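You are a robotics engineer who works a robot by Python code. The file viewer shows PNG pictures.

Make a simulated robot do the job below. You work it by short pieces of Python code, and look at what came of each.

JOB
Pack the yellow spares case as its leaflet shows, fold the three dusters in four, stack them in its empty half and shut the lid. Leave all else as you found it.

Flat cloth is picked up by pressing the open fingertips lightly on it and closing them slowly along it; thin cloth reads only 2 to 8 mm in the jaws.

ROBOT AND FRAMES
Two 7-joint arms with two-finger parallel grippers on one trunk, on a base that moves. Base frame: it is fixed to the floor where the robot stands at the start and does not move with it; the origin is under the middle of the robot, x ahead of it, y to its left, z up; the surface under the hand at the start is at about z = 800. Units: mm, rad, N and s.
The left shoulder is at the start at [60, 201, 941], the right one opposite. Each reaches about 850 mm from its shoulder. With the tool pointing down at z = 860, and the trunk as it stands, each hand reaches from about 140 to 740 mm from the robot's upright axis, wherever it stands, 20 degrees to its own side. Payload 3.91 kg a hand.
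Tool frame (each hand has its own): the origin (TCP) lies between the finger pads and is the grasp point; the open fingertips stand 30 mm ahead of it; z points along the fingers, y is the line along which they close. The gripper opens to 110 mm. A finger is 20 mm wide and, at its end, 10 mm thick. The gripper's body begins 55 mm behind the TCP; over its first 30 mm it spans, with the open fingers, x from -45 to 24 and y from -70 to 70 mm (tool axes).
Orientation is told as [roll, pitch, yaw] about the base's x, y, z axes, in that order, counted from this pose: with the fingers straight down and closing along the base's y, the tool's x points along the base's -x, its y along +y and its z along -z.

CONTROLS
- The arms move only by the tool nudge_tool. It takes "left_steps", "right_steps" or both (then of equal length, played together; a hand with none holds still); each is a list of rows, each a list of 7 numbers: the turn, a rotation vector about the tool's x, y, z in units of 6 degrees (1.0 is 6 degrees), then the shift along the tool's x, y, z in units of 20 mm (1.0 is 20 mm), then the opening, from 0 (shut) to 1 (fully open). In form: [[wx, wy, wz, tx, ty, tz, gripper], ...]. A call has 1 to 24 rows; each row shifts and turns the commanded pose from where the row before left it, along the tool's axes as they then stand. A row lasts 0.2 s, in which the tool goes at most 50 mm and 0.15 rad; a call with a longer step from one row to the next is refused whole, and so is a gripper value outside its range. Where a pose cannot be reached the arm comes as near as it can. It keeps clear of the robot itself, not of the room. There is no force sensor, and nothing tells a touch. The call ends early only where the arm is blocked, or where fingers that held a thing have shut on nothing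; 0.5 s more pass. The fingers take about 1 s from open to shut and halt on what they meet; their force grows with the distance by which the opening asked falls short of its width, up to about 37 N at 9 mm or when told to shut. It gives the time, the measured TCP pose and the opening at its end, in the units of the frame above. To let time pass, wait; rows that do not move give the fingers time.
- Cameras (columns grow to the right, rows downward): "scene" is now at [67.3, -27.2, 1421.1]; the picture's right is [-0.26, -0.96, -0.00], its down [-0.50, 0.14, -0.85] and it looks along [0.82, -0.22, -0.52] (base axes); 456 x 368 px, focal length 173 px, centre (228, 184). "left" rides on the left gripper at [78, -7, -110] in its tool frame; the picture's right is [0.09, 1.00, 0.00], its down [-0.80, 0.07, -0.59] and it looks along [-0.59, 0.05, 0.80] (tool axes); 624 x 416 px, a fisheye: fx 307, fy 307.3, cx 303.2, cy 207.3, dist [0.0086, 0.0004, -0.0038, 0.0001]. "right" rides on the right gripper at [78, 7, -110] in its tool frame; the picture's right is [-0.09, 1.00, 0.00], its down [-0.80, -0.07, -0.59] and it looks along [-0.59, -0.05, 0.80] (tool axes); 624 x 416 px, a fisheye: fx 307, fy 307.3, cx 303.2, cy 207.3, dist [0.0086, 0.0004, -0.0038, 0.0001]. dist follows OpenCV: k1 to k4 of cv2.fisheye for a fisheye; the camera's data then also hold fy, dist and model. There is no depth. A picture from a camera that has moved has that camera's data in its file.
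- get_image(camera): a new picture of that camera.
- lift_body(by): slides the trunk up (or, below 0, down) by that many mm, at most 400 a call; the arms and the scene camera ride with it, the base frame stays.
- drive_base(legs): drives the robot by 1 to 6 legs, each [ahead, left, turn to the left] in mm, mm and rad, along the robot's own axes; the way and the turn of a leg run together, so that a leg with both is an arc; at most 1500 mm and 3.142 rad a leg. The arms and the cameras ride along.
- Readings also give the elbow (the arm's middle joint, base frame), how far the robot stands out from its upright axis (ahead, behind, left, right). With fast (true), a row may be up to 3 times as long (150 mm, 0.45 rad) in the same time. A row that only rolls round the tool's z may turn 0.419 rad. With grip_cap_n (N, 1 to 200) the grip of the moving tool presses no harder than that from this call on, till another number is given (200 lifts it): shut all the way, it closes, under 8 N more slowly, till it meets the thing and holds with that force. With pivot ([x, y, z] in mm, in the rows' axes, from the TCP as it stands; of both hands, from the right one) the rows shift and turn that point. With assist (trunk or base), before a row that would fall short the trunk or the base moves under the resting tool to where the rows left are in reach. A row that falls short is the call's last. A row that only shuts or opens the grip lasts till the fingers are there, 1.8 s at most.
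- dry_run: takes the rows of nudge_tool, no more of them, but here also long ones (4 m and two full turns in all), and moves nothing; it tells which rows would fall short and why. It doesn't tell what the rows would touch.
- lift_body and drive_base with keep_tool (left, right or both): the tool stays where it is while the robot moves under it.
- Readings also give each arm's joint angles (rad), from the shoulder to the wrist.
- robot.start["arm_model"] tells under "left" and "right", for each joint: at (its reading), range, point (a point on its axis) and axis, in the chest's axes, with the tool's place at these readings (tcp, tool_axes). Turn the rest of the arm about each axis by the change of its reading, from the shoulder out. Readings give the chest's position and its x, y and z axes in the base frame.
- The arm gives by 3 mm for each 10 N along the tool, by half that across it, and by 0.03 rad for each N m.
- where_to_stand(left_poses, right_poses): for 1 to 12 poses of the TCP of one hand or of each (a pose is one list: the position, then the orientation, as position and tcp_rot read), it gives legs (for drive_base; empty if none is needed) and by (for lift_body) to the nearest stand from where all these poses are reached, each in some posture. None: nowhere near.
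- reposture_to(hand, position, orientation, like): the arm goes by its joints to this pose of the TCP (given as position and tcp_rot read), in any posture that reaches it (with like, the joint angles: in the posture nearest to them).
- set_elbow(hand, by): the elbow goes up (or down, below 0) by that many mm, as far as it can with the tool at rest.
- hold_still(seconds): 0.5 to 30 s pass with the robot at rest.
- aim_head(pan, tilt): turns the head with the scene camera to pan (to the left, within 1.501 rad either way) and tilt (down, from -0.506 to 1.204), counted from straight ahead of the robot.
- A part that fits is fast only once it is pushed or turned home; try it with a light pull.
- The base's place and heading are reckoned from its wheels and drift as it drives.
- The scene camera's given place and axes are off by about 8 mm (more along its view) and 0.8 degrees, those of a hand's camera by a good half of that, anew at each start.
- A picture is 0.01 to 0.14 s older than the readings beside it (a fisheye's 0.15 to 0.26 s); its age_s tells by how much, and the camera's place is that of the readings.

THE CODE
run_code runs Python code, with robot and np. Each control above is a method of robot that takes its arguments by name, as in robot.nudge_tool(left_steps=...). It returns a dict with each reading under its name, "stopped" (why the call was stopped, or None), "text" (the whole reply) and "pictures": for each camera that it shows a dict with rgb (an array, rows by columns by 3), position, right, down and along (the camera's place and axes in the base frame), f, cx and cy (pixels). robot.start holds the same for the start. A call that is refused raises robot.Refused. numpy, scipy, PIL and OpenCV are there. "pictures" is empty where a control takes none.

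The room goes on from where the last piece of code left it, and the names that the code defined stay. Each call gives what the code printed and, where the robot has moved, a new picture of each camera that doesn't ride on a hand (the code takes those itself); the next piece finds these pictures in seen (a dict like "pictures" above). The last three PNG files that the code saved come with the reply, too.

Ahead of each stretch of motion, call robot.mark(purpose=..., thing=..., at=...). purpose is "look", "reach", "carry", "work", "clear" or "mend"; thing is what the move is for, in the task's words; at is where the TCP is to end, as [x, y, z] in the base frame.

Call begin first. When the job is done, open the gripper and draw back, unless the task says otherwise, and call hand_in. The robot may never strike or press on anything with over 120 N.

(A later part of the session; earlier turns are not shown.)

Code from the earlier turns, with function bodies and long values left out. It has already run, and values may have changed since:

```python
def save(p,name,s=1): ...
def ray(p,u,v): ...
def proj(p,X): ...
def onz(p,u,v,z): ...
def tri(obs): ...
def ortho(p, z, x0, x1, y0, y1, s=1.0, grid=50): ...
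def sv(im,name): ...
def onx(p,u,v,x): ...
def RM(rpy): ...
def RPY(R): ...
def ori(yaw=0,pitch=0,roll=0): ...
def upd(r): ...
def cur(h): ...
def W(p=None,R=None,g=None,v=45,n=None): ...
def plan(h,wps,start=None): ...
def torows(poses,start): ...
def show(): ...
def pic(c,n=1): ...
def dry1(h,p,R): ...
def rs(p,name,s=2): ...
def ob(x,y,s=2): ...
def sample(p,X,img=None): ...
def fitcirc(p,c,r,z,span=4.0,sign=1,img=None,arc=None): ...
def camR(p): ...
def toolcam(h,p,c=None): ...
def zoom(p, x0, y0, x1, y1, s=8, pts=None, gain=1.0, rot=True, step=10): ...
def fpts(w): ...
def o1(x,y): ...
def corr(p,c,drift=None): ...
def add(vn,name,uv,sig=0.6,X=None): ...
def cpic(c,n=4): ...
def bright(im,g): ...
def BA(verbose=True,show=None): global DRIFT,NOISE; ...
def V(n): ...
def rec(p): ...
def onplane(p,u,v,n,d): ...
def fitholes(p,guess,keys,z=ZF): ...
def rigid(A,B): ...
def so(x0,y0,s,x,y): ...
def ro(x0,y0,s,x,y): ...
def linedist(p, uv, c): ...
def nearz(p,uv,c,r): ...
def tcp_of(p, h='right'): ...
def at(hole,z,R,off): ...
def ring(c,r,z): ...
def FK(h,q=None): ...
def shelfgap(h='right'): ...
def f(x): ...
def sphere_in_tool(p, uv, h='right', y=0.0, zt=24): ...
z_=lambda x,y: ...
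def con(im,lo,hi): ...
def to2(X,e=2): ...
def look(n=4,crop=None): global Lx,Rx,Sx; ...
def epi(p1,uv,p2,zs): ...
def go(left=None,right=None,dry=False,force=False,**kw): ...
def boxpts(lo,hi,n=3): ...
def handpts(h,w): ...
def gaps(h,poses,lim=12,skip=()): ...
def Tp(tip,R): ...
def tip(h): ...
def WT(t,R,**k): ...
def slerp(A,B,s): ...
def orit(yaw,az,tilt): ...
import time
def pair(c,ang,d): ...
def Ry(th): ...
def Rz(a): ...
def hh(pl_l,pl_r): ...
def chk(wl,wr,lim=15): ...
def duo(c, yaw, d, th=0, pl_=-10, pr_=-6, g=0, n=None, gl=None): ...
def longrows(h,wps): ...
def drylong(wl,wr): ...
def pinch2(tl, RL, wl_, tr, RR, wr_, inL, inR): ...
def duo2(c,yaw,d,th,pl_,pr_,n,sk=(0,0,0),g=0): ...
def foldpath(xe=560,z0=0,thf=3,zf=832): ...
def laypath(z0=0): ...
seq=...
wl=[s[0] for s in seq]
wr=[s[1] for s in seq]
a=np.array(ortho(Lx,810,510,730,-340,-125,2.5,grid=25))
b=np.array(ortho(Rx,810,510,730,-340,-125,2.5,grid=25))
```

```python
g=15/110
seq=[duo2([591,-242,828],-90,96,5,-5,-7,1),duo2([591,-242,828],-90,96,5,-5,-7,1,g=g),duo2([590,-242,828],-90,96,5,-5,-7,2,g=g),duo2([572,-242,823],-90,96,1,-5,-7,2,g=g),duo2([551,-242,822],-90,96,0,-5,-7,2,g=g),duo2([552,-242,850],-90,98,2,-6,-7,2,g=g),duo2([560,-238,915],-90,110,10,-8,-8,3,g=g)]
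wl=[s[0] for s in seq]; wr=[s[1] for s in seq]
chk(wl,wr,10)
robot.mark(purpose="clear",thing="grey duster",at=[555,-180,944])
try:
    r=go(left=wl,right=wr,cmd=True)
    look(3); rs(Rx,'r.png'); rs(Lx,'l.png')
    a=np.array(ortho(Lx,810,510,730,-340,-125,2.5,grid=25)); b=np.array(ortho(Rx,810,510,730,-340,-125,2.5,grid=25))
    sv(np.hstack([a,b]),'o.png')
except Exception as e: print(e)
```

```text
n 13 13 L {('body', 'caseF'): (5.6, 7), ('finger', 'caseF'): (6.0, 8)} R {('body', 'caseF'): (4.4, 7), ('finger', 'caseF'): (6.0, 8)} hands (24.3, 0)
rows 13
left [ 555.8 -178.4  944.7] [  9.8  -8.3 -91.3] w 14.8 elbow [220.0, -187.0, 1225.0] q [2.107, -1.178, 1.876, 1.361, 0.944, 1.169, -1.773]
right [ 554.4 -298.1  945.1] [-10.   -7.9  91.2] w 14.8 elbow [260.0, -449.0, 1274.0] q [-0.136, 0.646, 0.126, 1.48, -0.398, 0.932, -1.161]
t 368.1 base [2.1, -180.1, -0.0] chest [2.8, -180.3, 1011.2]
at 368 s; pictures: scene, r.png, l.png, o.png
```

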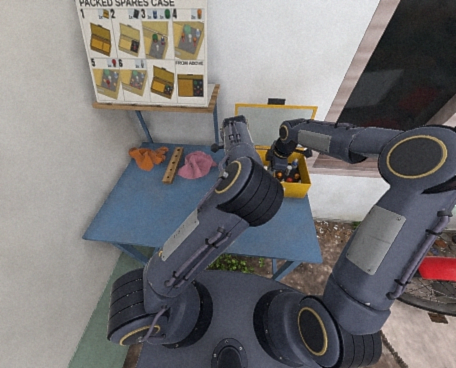

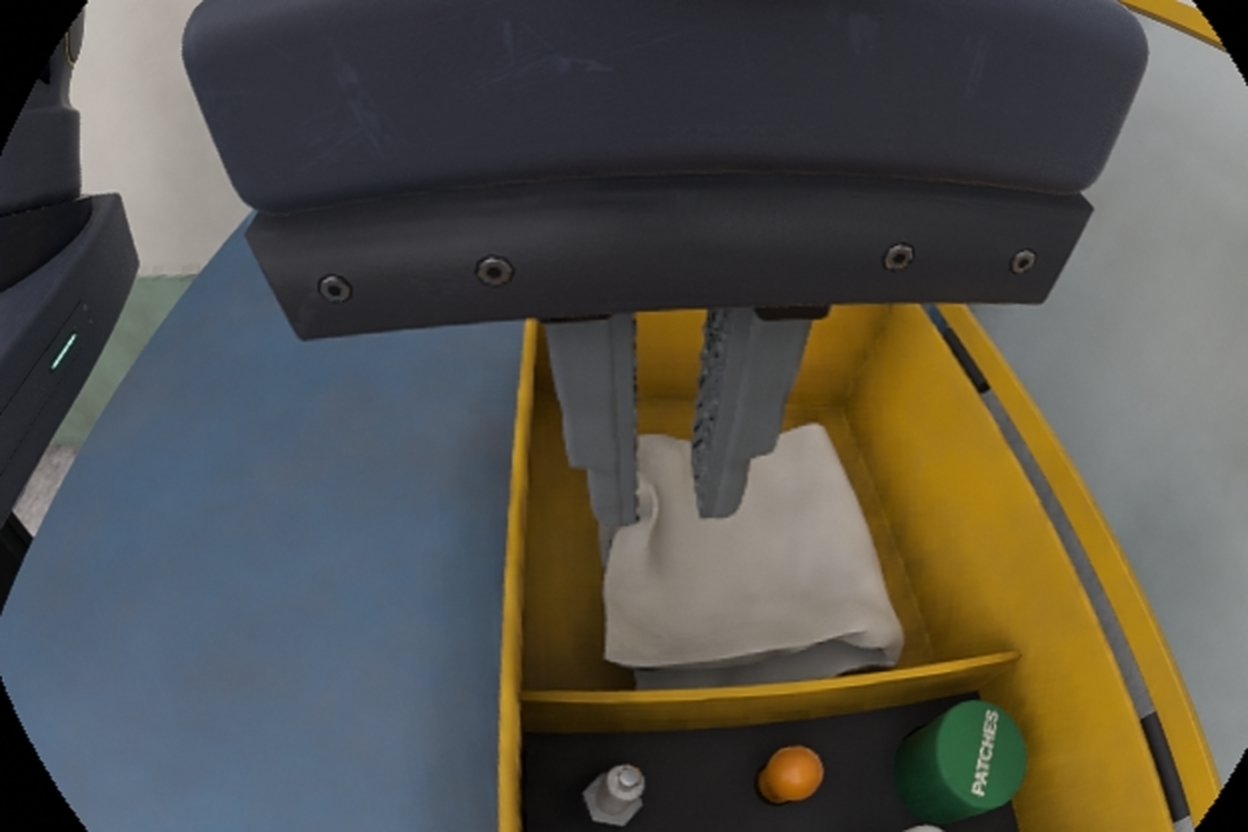

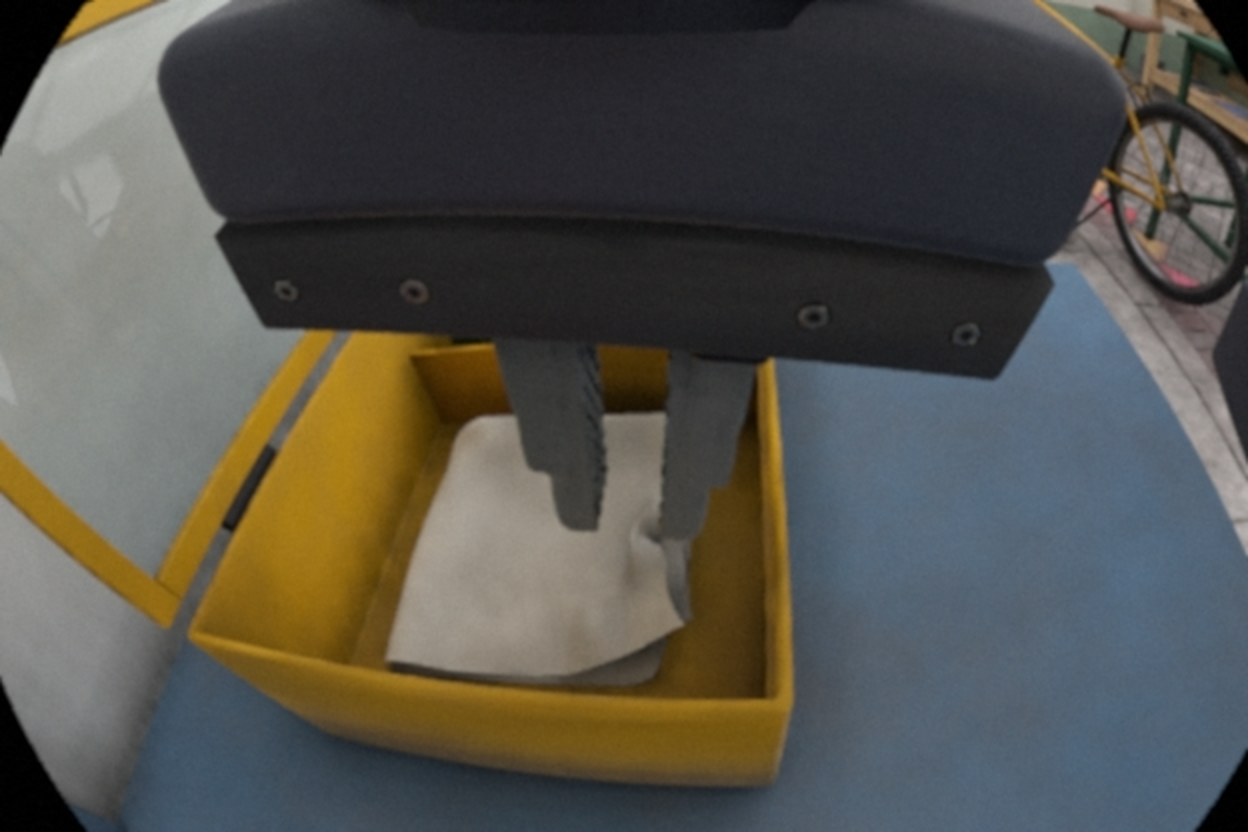

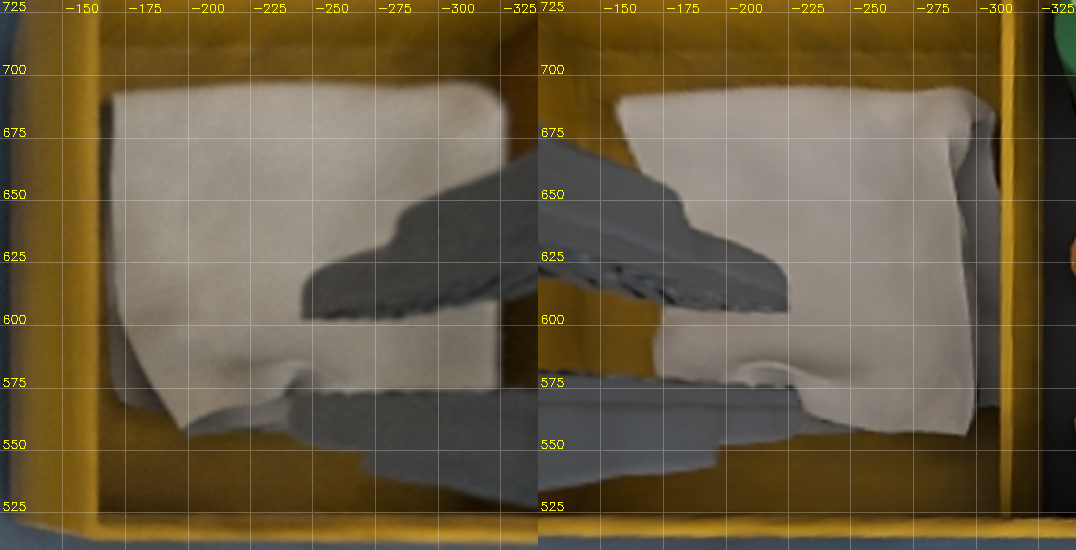

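```python
robot.mark(purpose="reach",thing="pink duster",at=[655,-52,885])
RP=ori(180,25,0)
wl=[WT([470,-110,960],orit(-90,0,12),g=50/110,n=3),WT([370,10,960],orit(-90,0,8),g=50/110,n=4),WT([320,100,930],orit(-90,-90,8),g=50/110,n=4),WT([370,140,980],ori(-90,-35,0),g=50/110,n=5),WT([400,140,1005],ori(-90,-45,0),g=50/110,n=3)]
wr=[WT([560,-285,945],orit(95,10,14),g=36/110,n=3),WT([565,-200,955],orit(120,10,20),g=36/110,n=4),WT([605,-90,935],orit(152,5,24),g=36/110,n=5),WT([655,-55,880],orit(175,0,25),g=36/110,n=4),WT([668,-52,858],RP,g=36/110,n=3)]
chk(wl,wr,25)
print(drylong(wl+[WT([420,-20,945],ori(-100,-65,0),g=0.5)],wr+[wr[-1]]))
go(left=wl,right=wr,dry=True)
```

```text
n 19 19 L {} R {('body', 'caseL'): (20.8, 18)} hands (60.1, 0)
every row is in reach
rows 19 every row is in reach
at 368 s; pictures: scene
```

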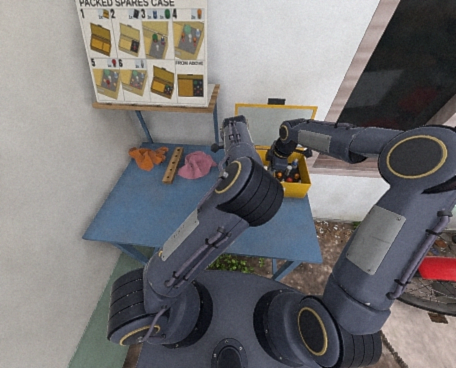

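```python
P0=Sx
r=go(left=wl,right=wr)
look(4); rs(Rx,'r.png'); rs(Lx,'l.png'); print(shelfgap('right'))
```

```text
rows 19
left [ 399.4  161.  1026.5] [  0.4 -45.  -90.3] w 49.8 elbow [91.0, 277.0, 1232.0] q [1.403, 0.515, 1.218, 1.541, -0.054, 1.496, -1.775]
right [655.5 -51.8 884.7] [   0.1   25.1 -179.7] w 35.7 elbow [349.0, -266.0, 1142.0] q [-0.492, 1.326, 0.258, 0.731, -0.906, 1.044, -2.243]
t 373.5 base [2.1, -180.1, -0.0] chest [2.4, -177.9, 1011.8]
(array([ 567.6,  -51.5, 1071.2]), 49, 30)
at 374 s; pictures: scene, r.png, l.png
```

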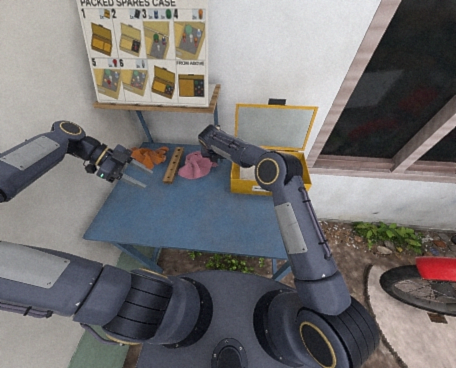

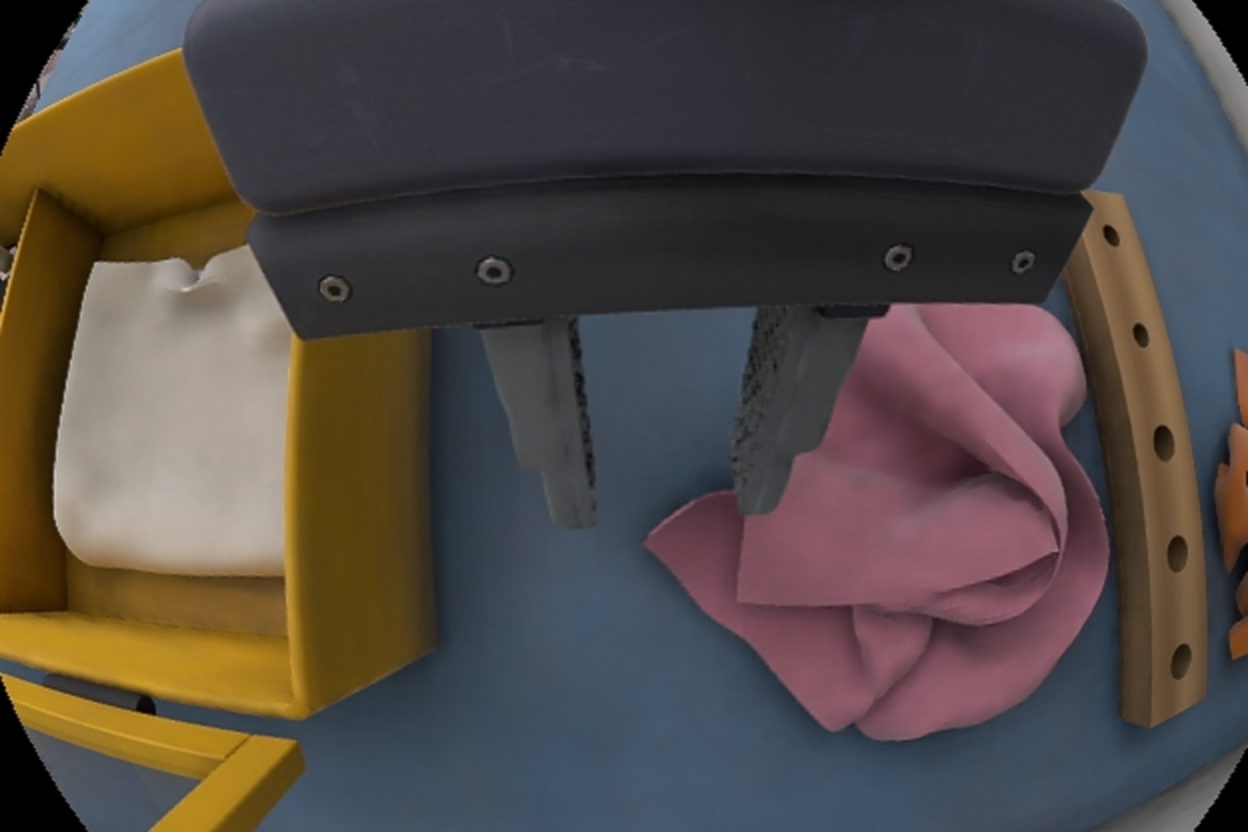

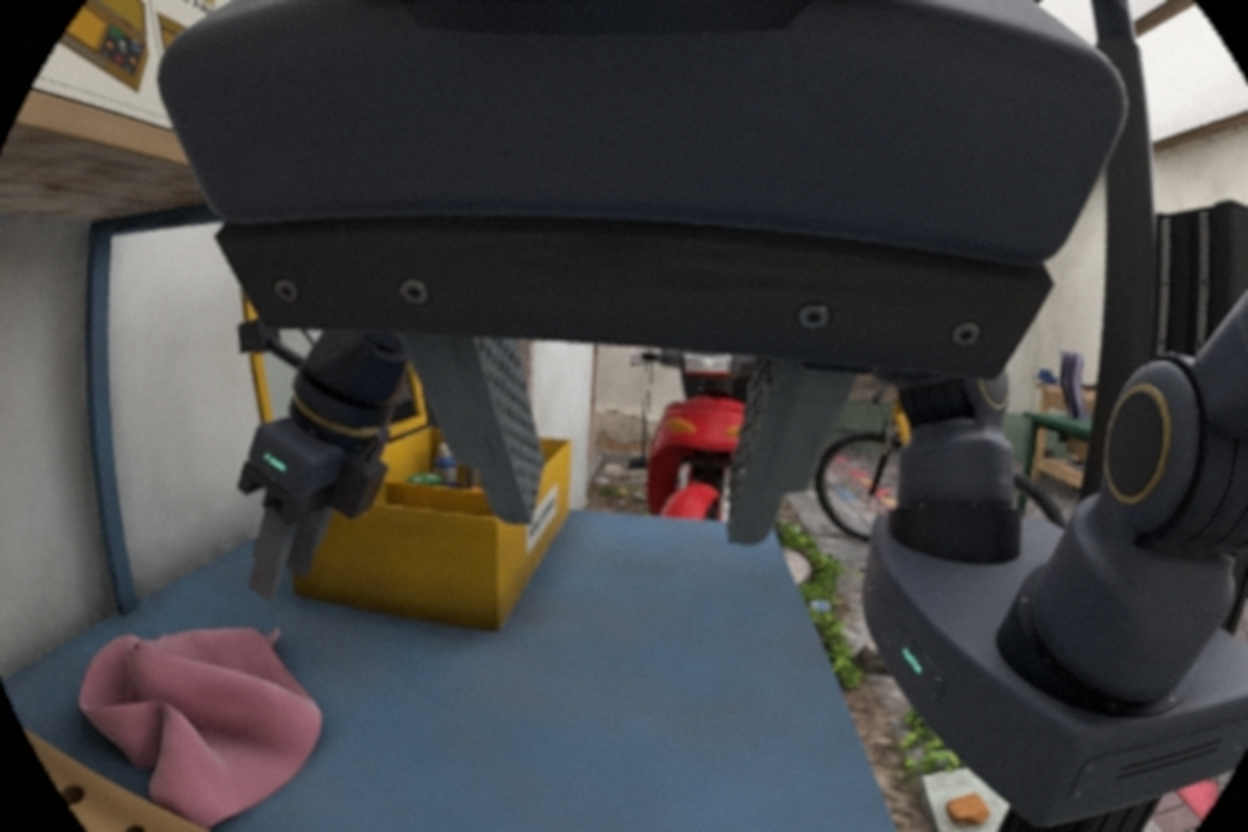

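```python
sv(con(zoom(Rx,300,220,440,380,6),30,200),'z.png')
sv(con(zoom(Lx,100,295,170,350,12),20,180),'z2.png')
print('low',tri([(Rx,*ob(642,545)),(Lx,*ob(278,628))]),tri([(Rx,*ob(642,545)),(P0,217.3,165.6)]))
print('top',[ (np.round(onz(Rx,*ob(738,601),z)),np.round(o1(*proj(Lx,onz(Rx,*ob(738,601),z))),1)) for z in (810,820,830,840)])
print('edge',[ (np.round(onz(Rx,*ob(700,495),z)),np.round(o1(*proj(Lx,onz(Rx,*ob(700,495),z))),1)) for z in (802,810,820)], np.round(onz(Rx,*ob(710,618),803)))
```

```text
low (array([681.6, -57.1, 812. ]), [1.6, 1.6]) (array([682.5, -53.8, 804.5]), [2.1, 2.1])
top [(array([705., -25., 810.]), array([115.4, 321. ])), (array([704., -27., 820.]), array([115.5, 314.9])), (array([702., -29., 830.]), array([115.6, 308.7])), (array([701., -30., 840.]), array([115.8, 302.4]))]
edge [(array([667., -34., 802.]), array([138.6, 328.4])), (array([667., -35., 810.]), array([137.9, 323.5])), (array([668., -36., 820.]), array([137. , 317.2]))] [710. -34. 803.]
at 374 s; pictures: z.png, z2.png
```

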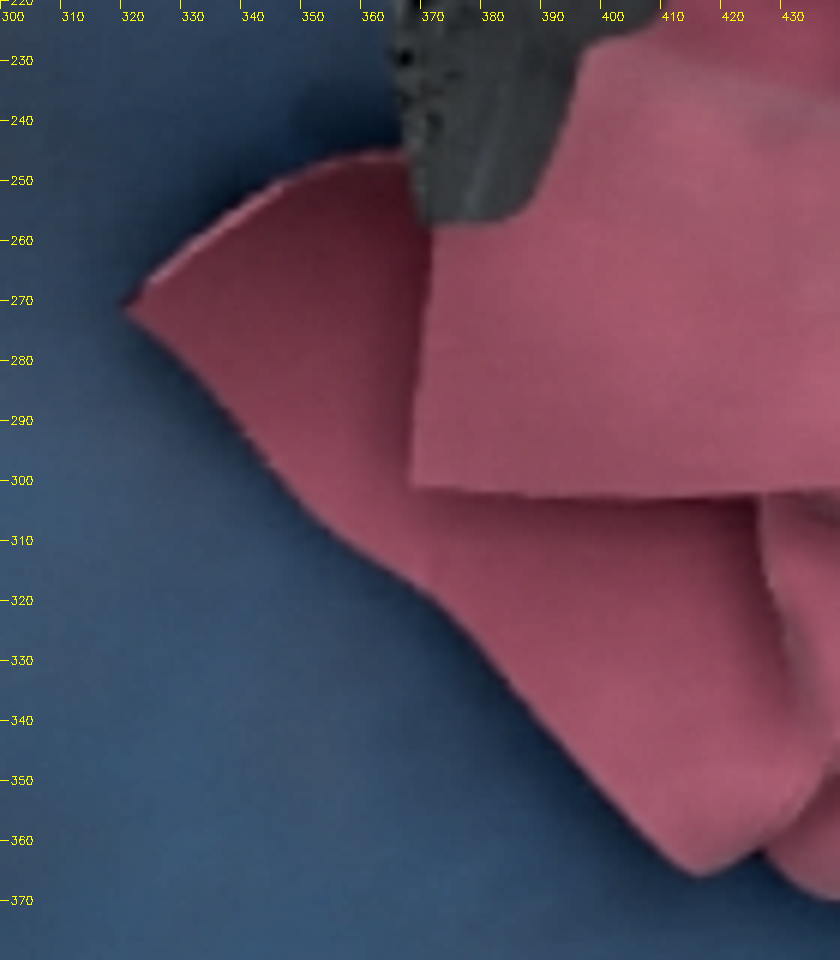

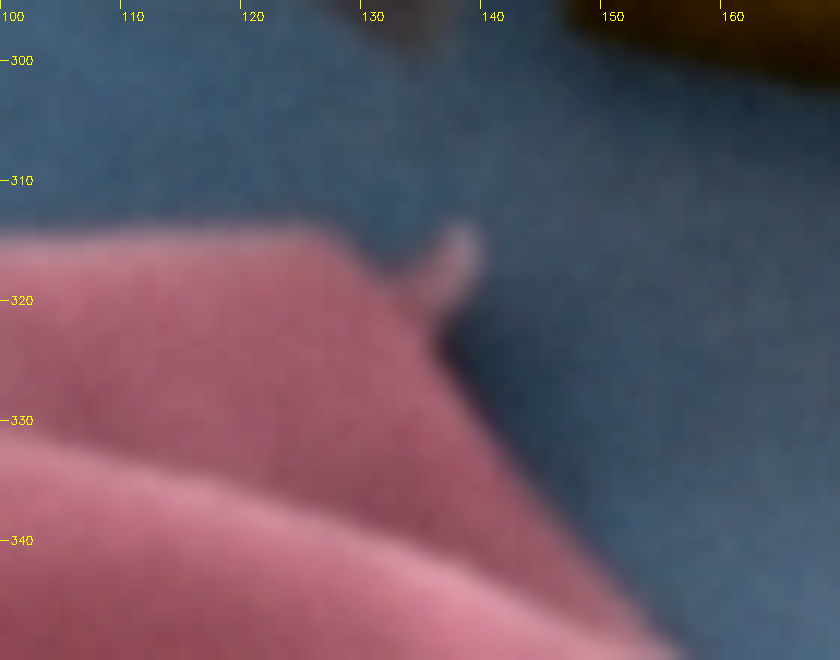

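```python
robot.mark(purpose="reach",thing="pink duster",at=[672,-50,832])
t0=np.array([685,-50,805.])
wr=[WT(t0+[-6,0,22],RP,g=28/110,v=20),WT(t0+[-1,0,4],RP,g=28/110,v=10),WT(t0,RP,g=28/110,n=1)]
print(gaps('right',plan('right',wr),lim=15))
r=go(right=wr,cmd=True); print(np.round(tip('right'),1))
look(3); sv(con(zoom(Rx,250,170,440,340,5),20,200),'z.png')
```

```text
{('body', 'caseL'): (13.0, 0)}
rows 5
left [ 399.3  161.2 1026.4] [  0.4 -45.  -90.3] w 49.8 elbow [91.0, 277.0, 1232.0] q [1.405, 0.515, 1.218, 1.541, -0.056, 1.496, -1.775]
right [672.2 -49.5 832.5] [   0.1   25.1 -179.7] w 27.7 elbow [359.0, -253.0, 1100.0] q [-0.473, 1.459, 0.246, 0.614, -0.909, 1.0, -2.274]
t 375.1 base [2.1, -180.1, -0.0] chest [2.4, -177.8, 1011.8]
[684.9 -49.5 805.3]
at 375 s; pictures: scene, z.png
```

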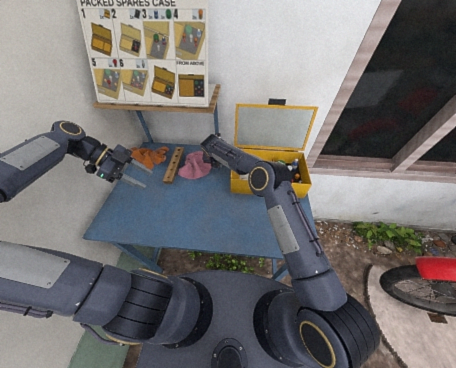

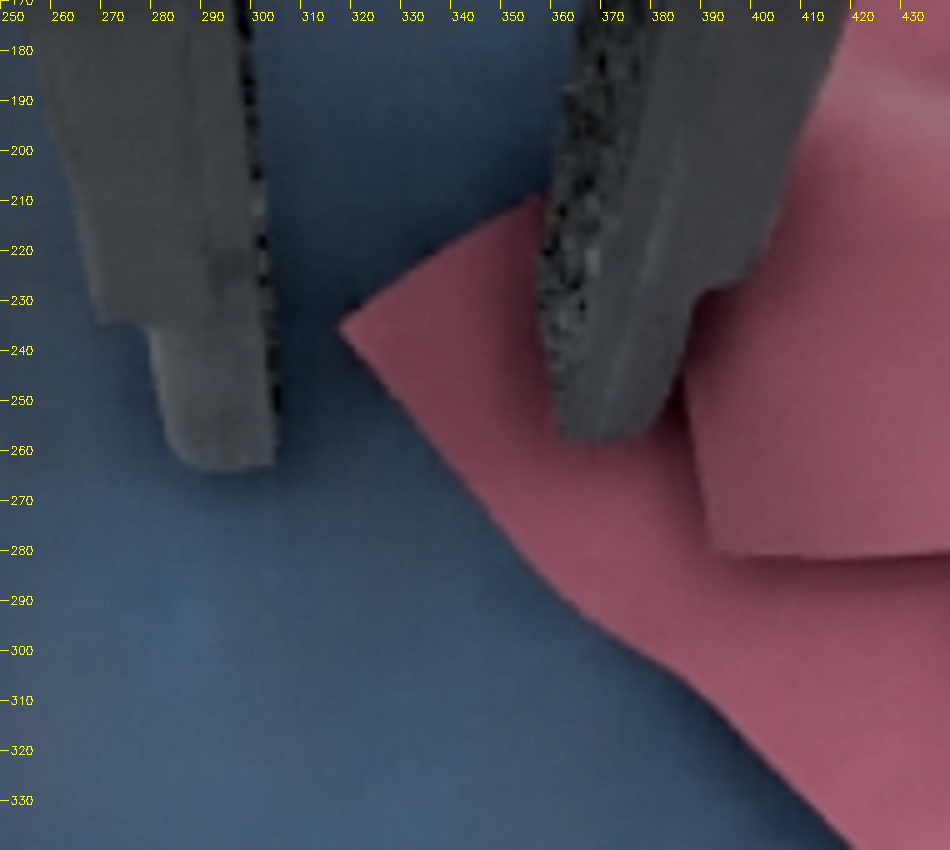

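```python
RP2=ori(180,25,-3)
t1=t0+[2,0,-1.5]
wr=[WT(t1,RP2,g=28/110,n=1),WT(t1+[0,3.5,0],RP2,g=21/110,n=1),WT(t1+[0,7,0],RP2,g=14/110,n=1),WT(t1+[0,12,0],RP2,g=0,n=1),WT(t1+[0,12,0],RP2,g=0,n=3)]
print(gaps('right',plan('right',wr),lim=15))
r=go(right=wr,cmd=True); print(np.round(tip('right'),1))
look(3); sv(con(zoom(Rx,250,170,440,340,5),20,200),'z.png')
```

```text
{('body', 'caseL'): (7.3, 0)}
rows 7
left [ 399.3  161.1 1026.4] [  0.4 -45.  -90.3] w 49.8 elbow [91.0, 277.0, 1232.0] q [1.403, 0.517, 1.218, 1.541, -0.056, 1.496, -1.775]
right [674.3 -40.5 832.3] [ -2.9  25.3 180. ] w 1.5 elbow [360.0, -254.0, 1097.0] q [-0.464, 1.464, 0.267, 0.606, -0.895, 0.967, -2.29]
t 376.5 base [2.1, -180.1, -0.0] chest [2.2, -177.9, 1011.8]
[687.1 -39.  805.2]
at 377 s; pictures: scene, z.png
```

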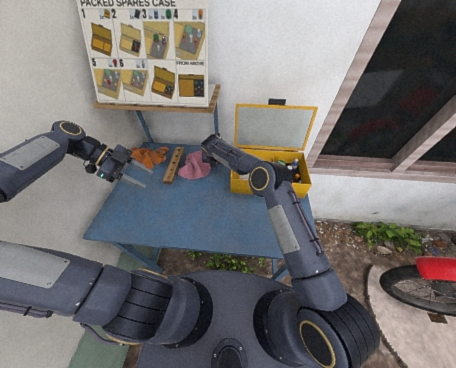

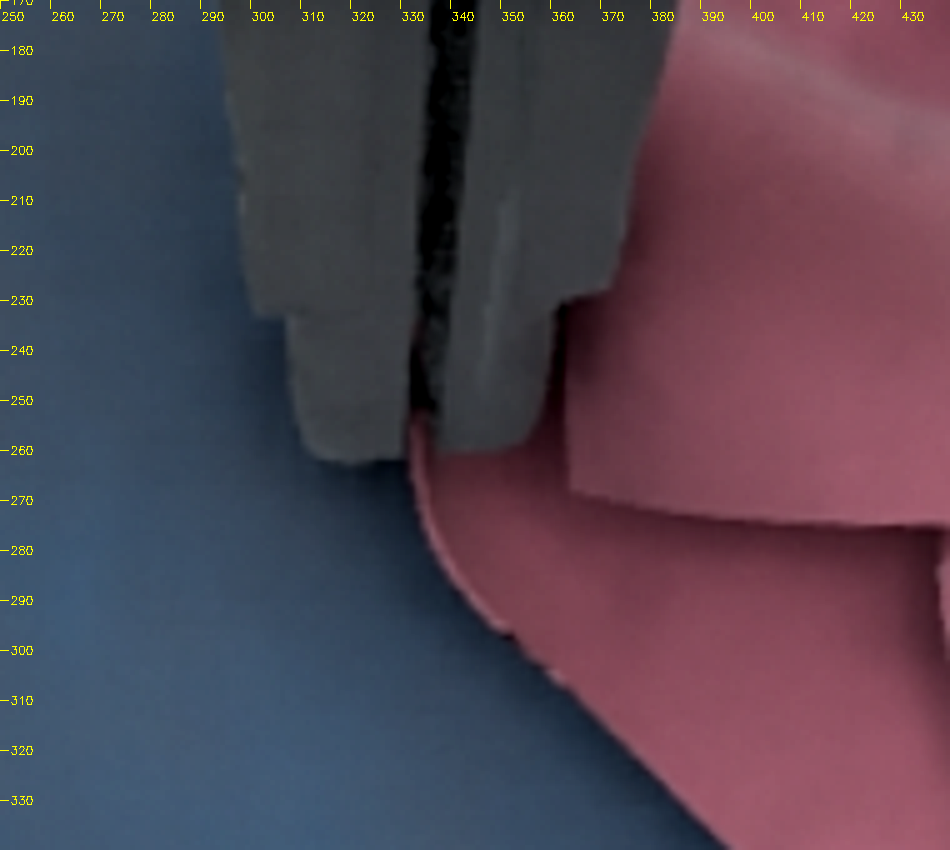

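```python
robot.mark(purpose="carry",thing="pink duster",at=[420,-80,1215])
wr=[WT([665,-38,840],orit(178,0,27),g=0,n=2),WT([580,-35,885],orit(165,5,30),g=0,n=3),WT([500,-40,975],orit(142,20,28),g=0,n=4),WT([445,-55,1095],orit(115,50,26),g=0,n=5),WT([425,-65,1170],orit(95,75,27),g=0,n=4),WT([422,-68,1190],orit(90,80,27),g=0,n=2)]
print(gaps('right',plan('right',wr),lim=30))
r=go(right=wr,cmd=True)
time.sleep(2.0)
look(3); rs(Rx,'r.png')
sv(con(zoom(Lx,220,150,420,380,5),20,180),'l.png')
sv(con(zoom(Sx,170,120,250,240,9,rot=False),30,220),'s.png')
```

```text
{('body', 'caseL'): (23.3, 0)}
rows 20
left [ 399.3  161.1 1026.4] [  0.4 -45.  -90.3] w 49.8 elbow [92.0, 277.0, 1231.0] q [1.401, 0.518, 1.216, 1.538, -0.056, 1.497, -1.773]
right [ 417.7  -80.7 1215.3] [ -5.4 -26.2  91.5] w 1.5 elbow [194.0, -395.0, 1322.0] q [-0.607, 0.51, 0.286, 1.091, -0.127, 1.422, -0.737]
t 381.0 base [2.1, -180.1, -0.0] chest [1.8, -178.2, 1011.8]
at 383 s; pictures: scene, r.png, l.png, s.png
```

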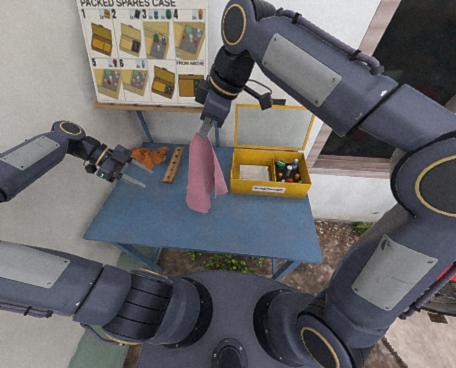

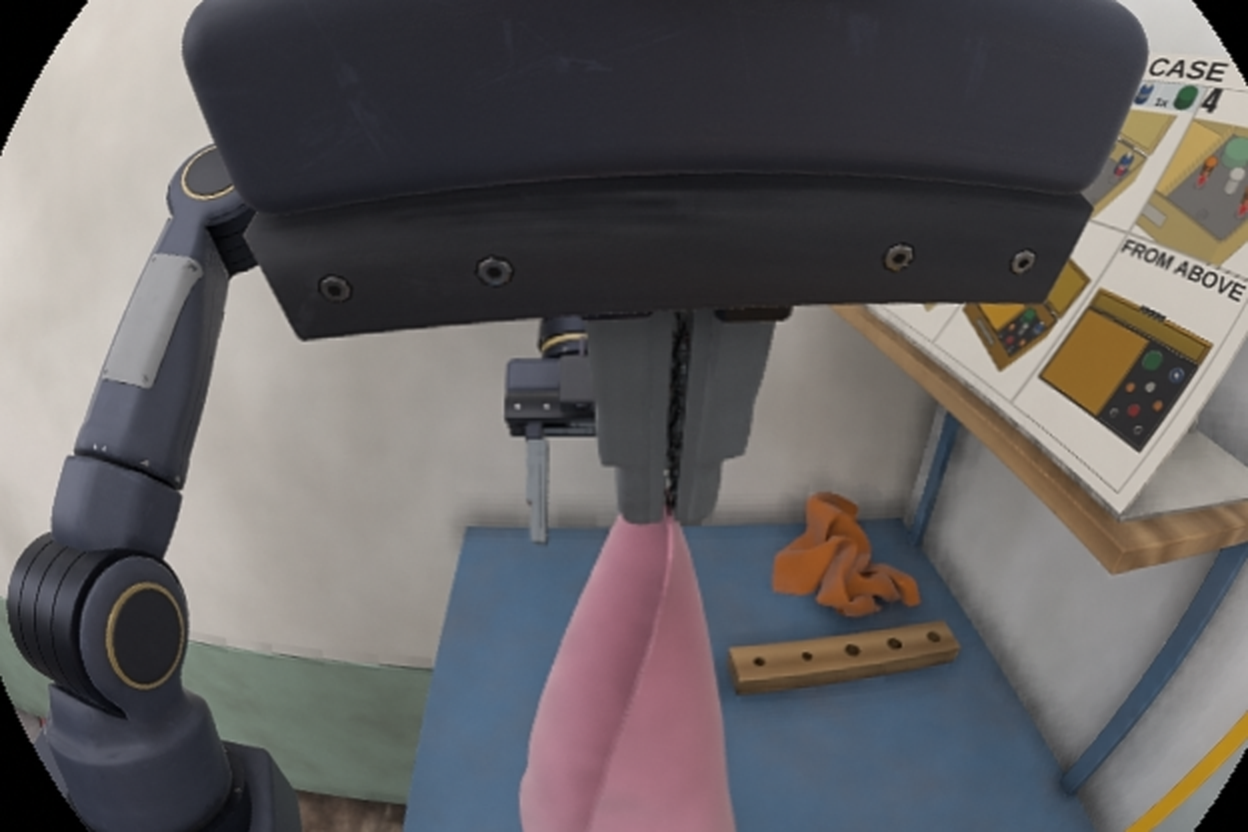

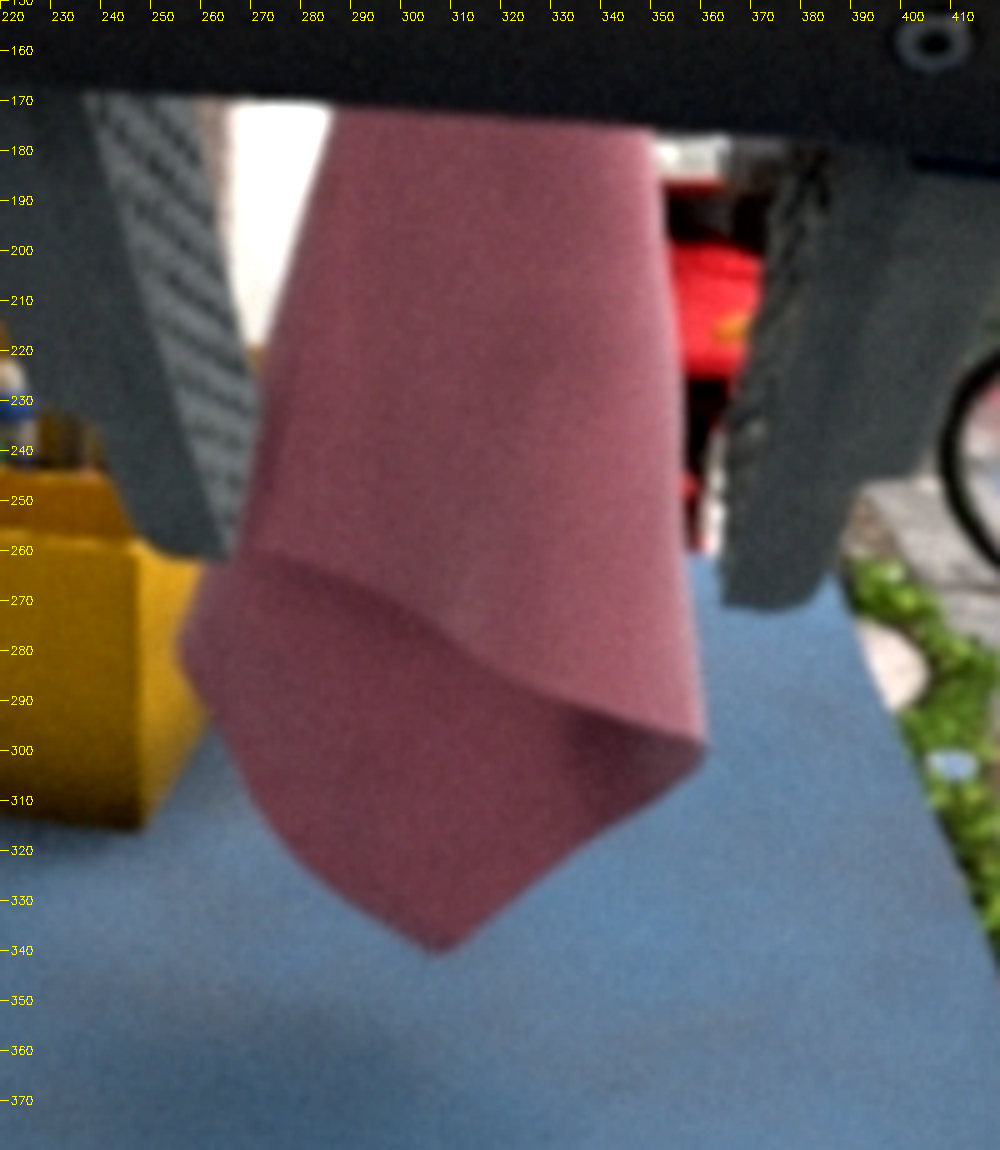

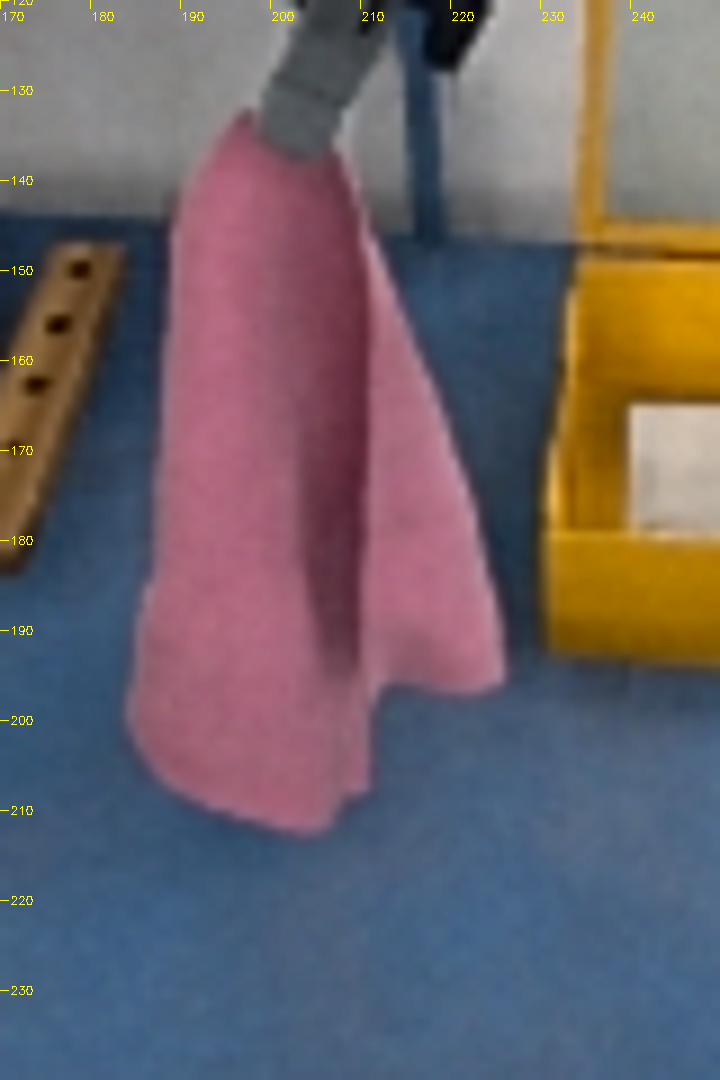

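```python
robot.mark(purpose="work",thing="pink duster",at=[432,-80,1215])
wr=[WT([430,-68,1190],orit(145,65,26),g=0,n=8),WT([440,-68,1190],orit(200,50,25),g=0,n=8)]
print(gaps('right',plan('right',wr),lim=30))
r=go(right=wr,cmd=True)
time.sleep(2.5)
look(3); rs(Rx,'r.png')
sv(con(zoom(Lx,220,150,420,380,5),20,180),'l.png')
sv(con(zoom(Sx,170,120,250,240,9,rot=False),30,220),'s.png')
```

```text
{}
rows 16
left [ 399.4  161.2 1026.3] [  0.4 -45.  -90.3] w 49.8 elbow [92.0, 277.0, 1231.0] q [1.401, 0.518, 1.216, 1.538, -0.056, 1.497, -1.773]
right [ 430.3  -76.6 1215.7] [ -12.8   21.7 -162.2] w 1.5 elbow [211.0, -397.0, 1313.0] q [-0.532, 0.55, 0.572, 1.107, -0.531, 1.424, -2.496]
t 387.0 base [2.1, -180.1, -0.0] chest [2.0, -178.1, 1011.8]
at 390 s; pictures: scene, r.png, l.png, s.png
```

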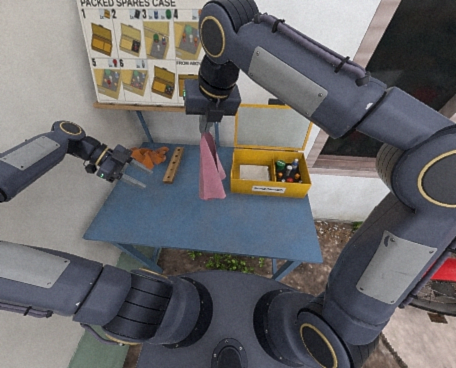

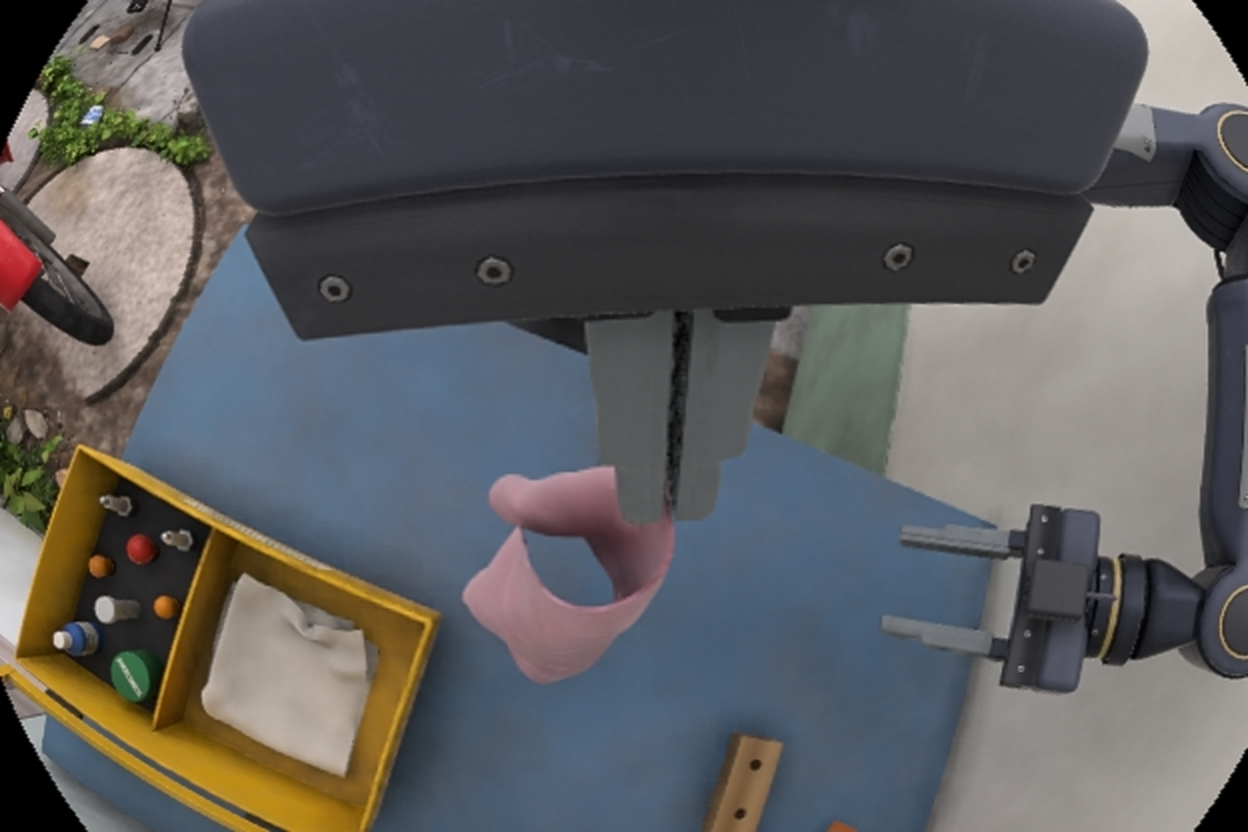

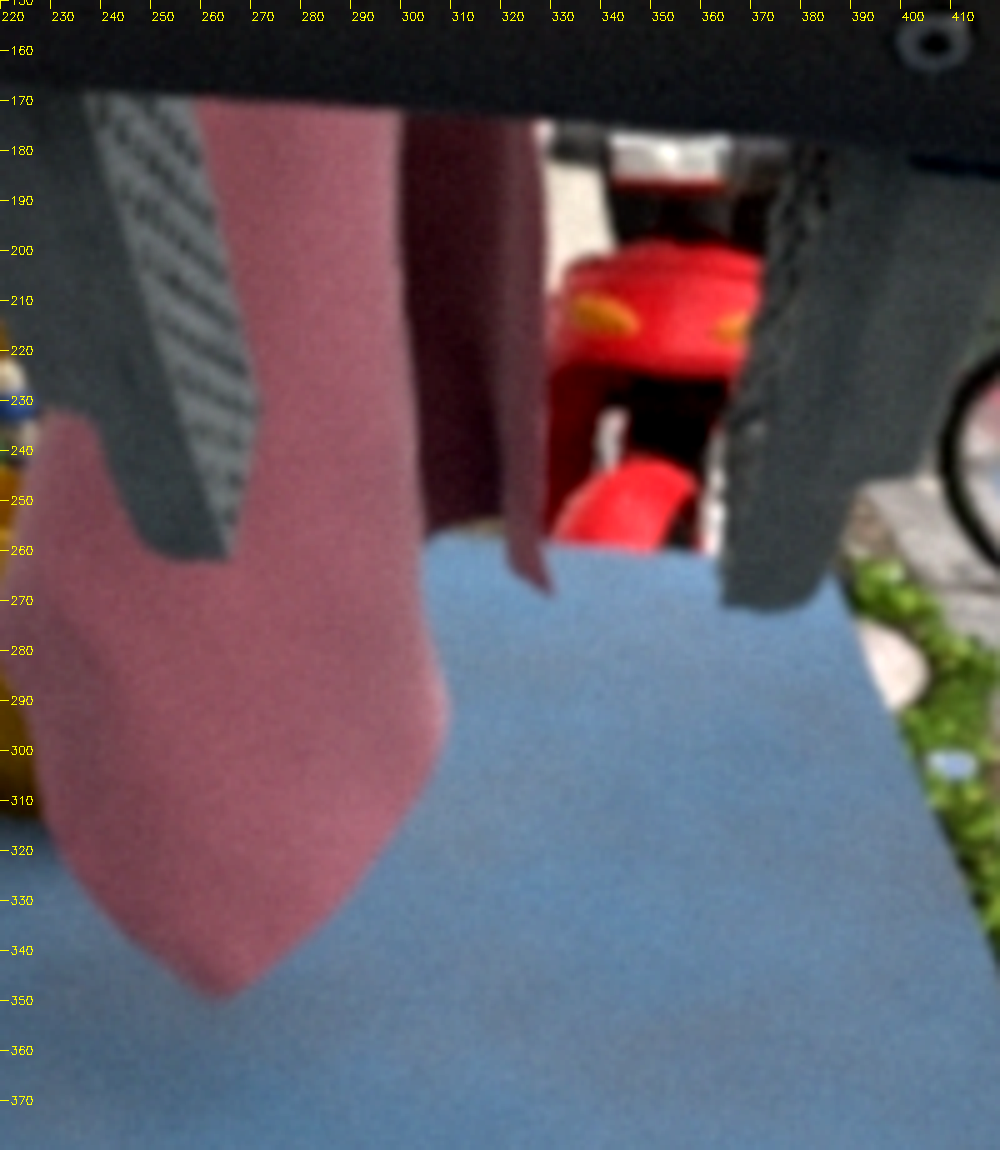

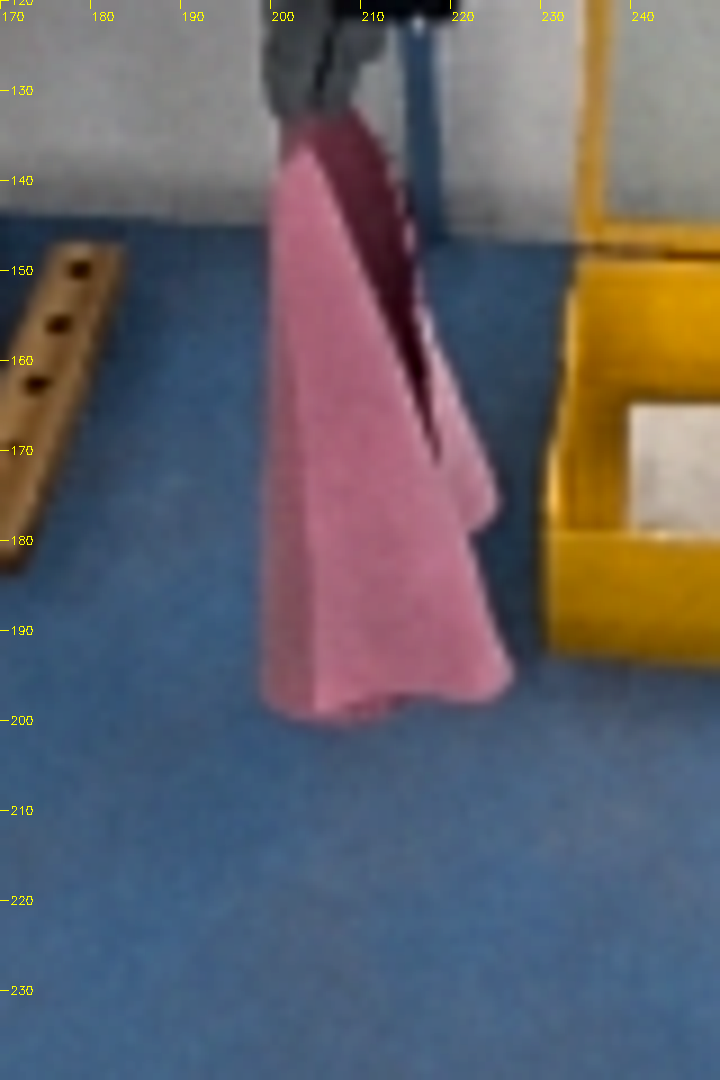

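```python
print('corner',tri([(Lx,*o1(330,269.3)),(Sx,205.3,199)]))
print('body fold',tri([(Lx,*o1(309.5,294)),(Sx,199.5,197.5)]))
print('back fold',tri([(Rx,*ob(490,497)),(Sx,227,195)]))
print('bottom',np.round(onplane(Lx,*o1(264,350),np.array([0,1,0.]),-45)))
X=tri([(Lx,*o1(330,269.3)),(Sx,205.3,199)])[0]
print(np.round(np.array(o1(*proj(Rx,X)))*2))
sv(con(zoom(Rx,220,215,350,350,7),30,220),'r.png')
```

```text
corner (array([392.6, -51.1, 925.6]), [0.7, 0.7])
body fold (array([412.8, -22.5, 903.3]), [1.6, 1.6])
back fold (array([ 422.7, -124.3,  915.9]), [3.7, 3.7])
bottom [473. -45. 802.]
[599. 491.]
at 390 s; pictures: r.png
```

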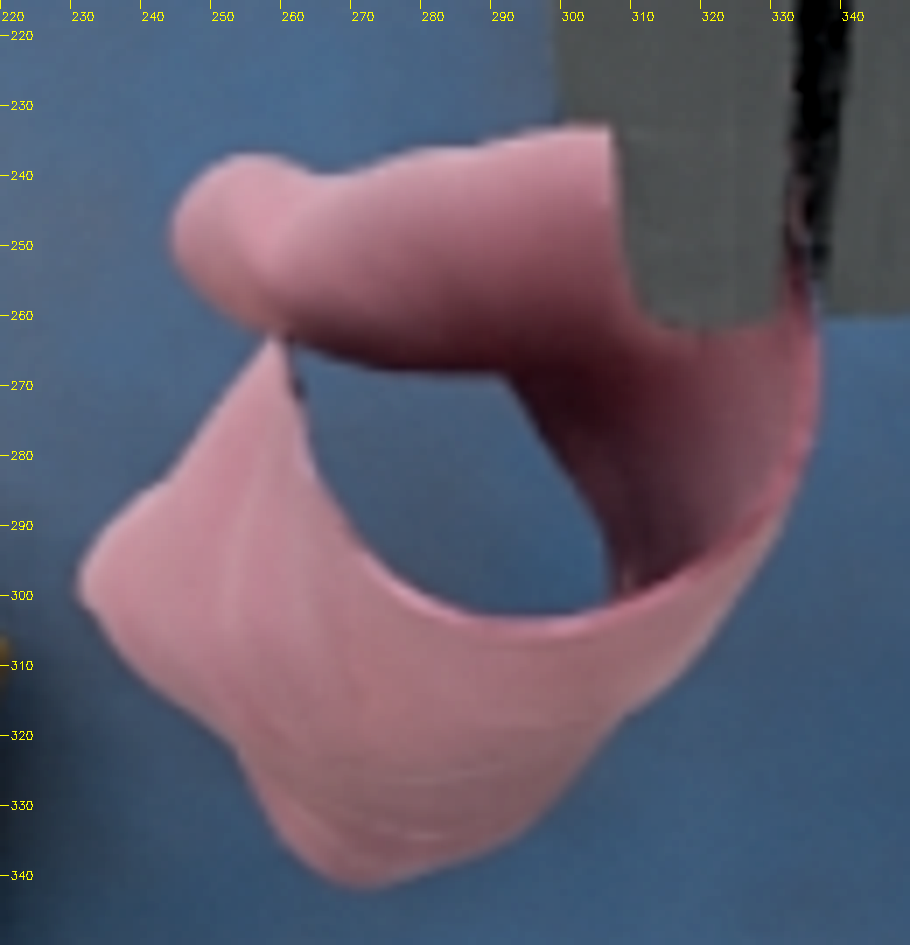

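```python
robot.mark(purpose="reach",thing="pink duster",at=[386,-41,940])
Rg=ori(-64,-78,0)
tg=np.array([398.5,-68,934.])
wl=[WT(tg-Rg[:,2]*130+[0,0,10],ori(-74,-68,0),g=40/110,n=4),WT(tg-Rg[:,2]*55,Rg,g=32/110,n=3)]
print(gaps('left',plan('left',wl),lim=30))
r=go(left=wl)
time.sleep(1.0)
look(3)
sv(con(zoom(Lx,220,150,420,380,5),20,180),'l.png')
sv(con(zoom(Sx,170,150,250,230,11,rot=False),30,220),'s.png')
```

```text
{}
rows 7
left [361.1   7.1 951.6] [ -0.7 -78.2 -63.4] w 31.5 elbow [34.0, 338.0, 1128.0] q [1.686, 0.871, 1.328, 2.295, 0.408, 0.572, -2.068]
right [ 430.   -76.5 1215.8] [ -12.9   21.7 -162.3] w 1.5 elbow [211.0, -397.0, 1313.0] q [-0.532, 0.552, 0.572, 1.103, -0.531, 1.426, -2.494]
t 391.7 base [2.1, -180.1, -0.0] chest [1.6, -178.1, 1011.1]
at 393 s; pictures: scene, l.png, s.png
```

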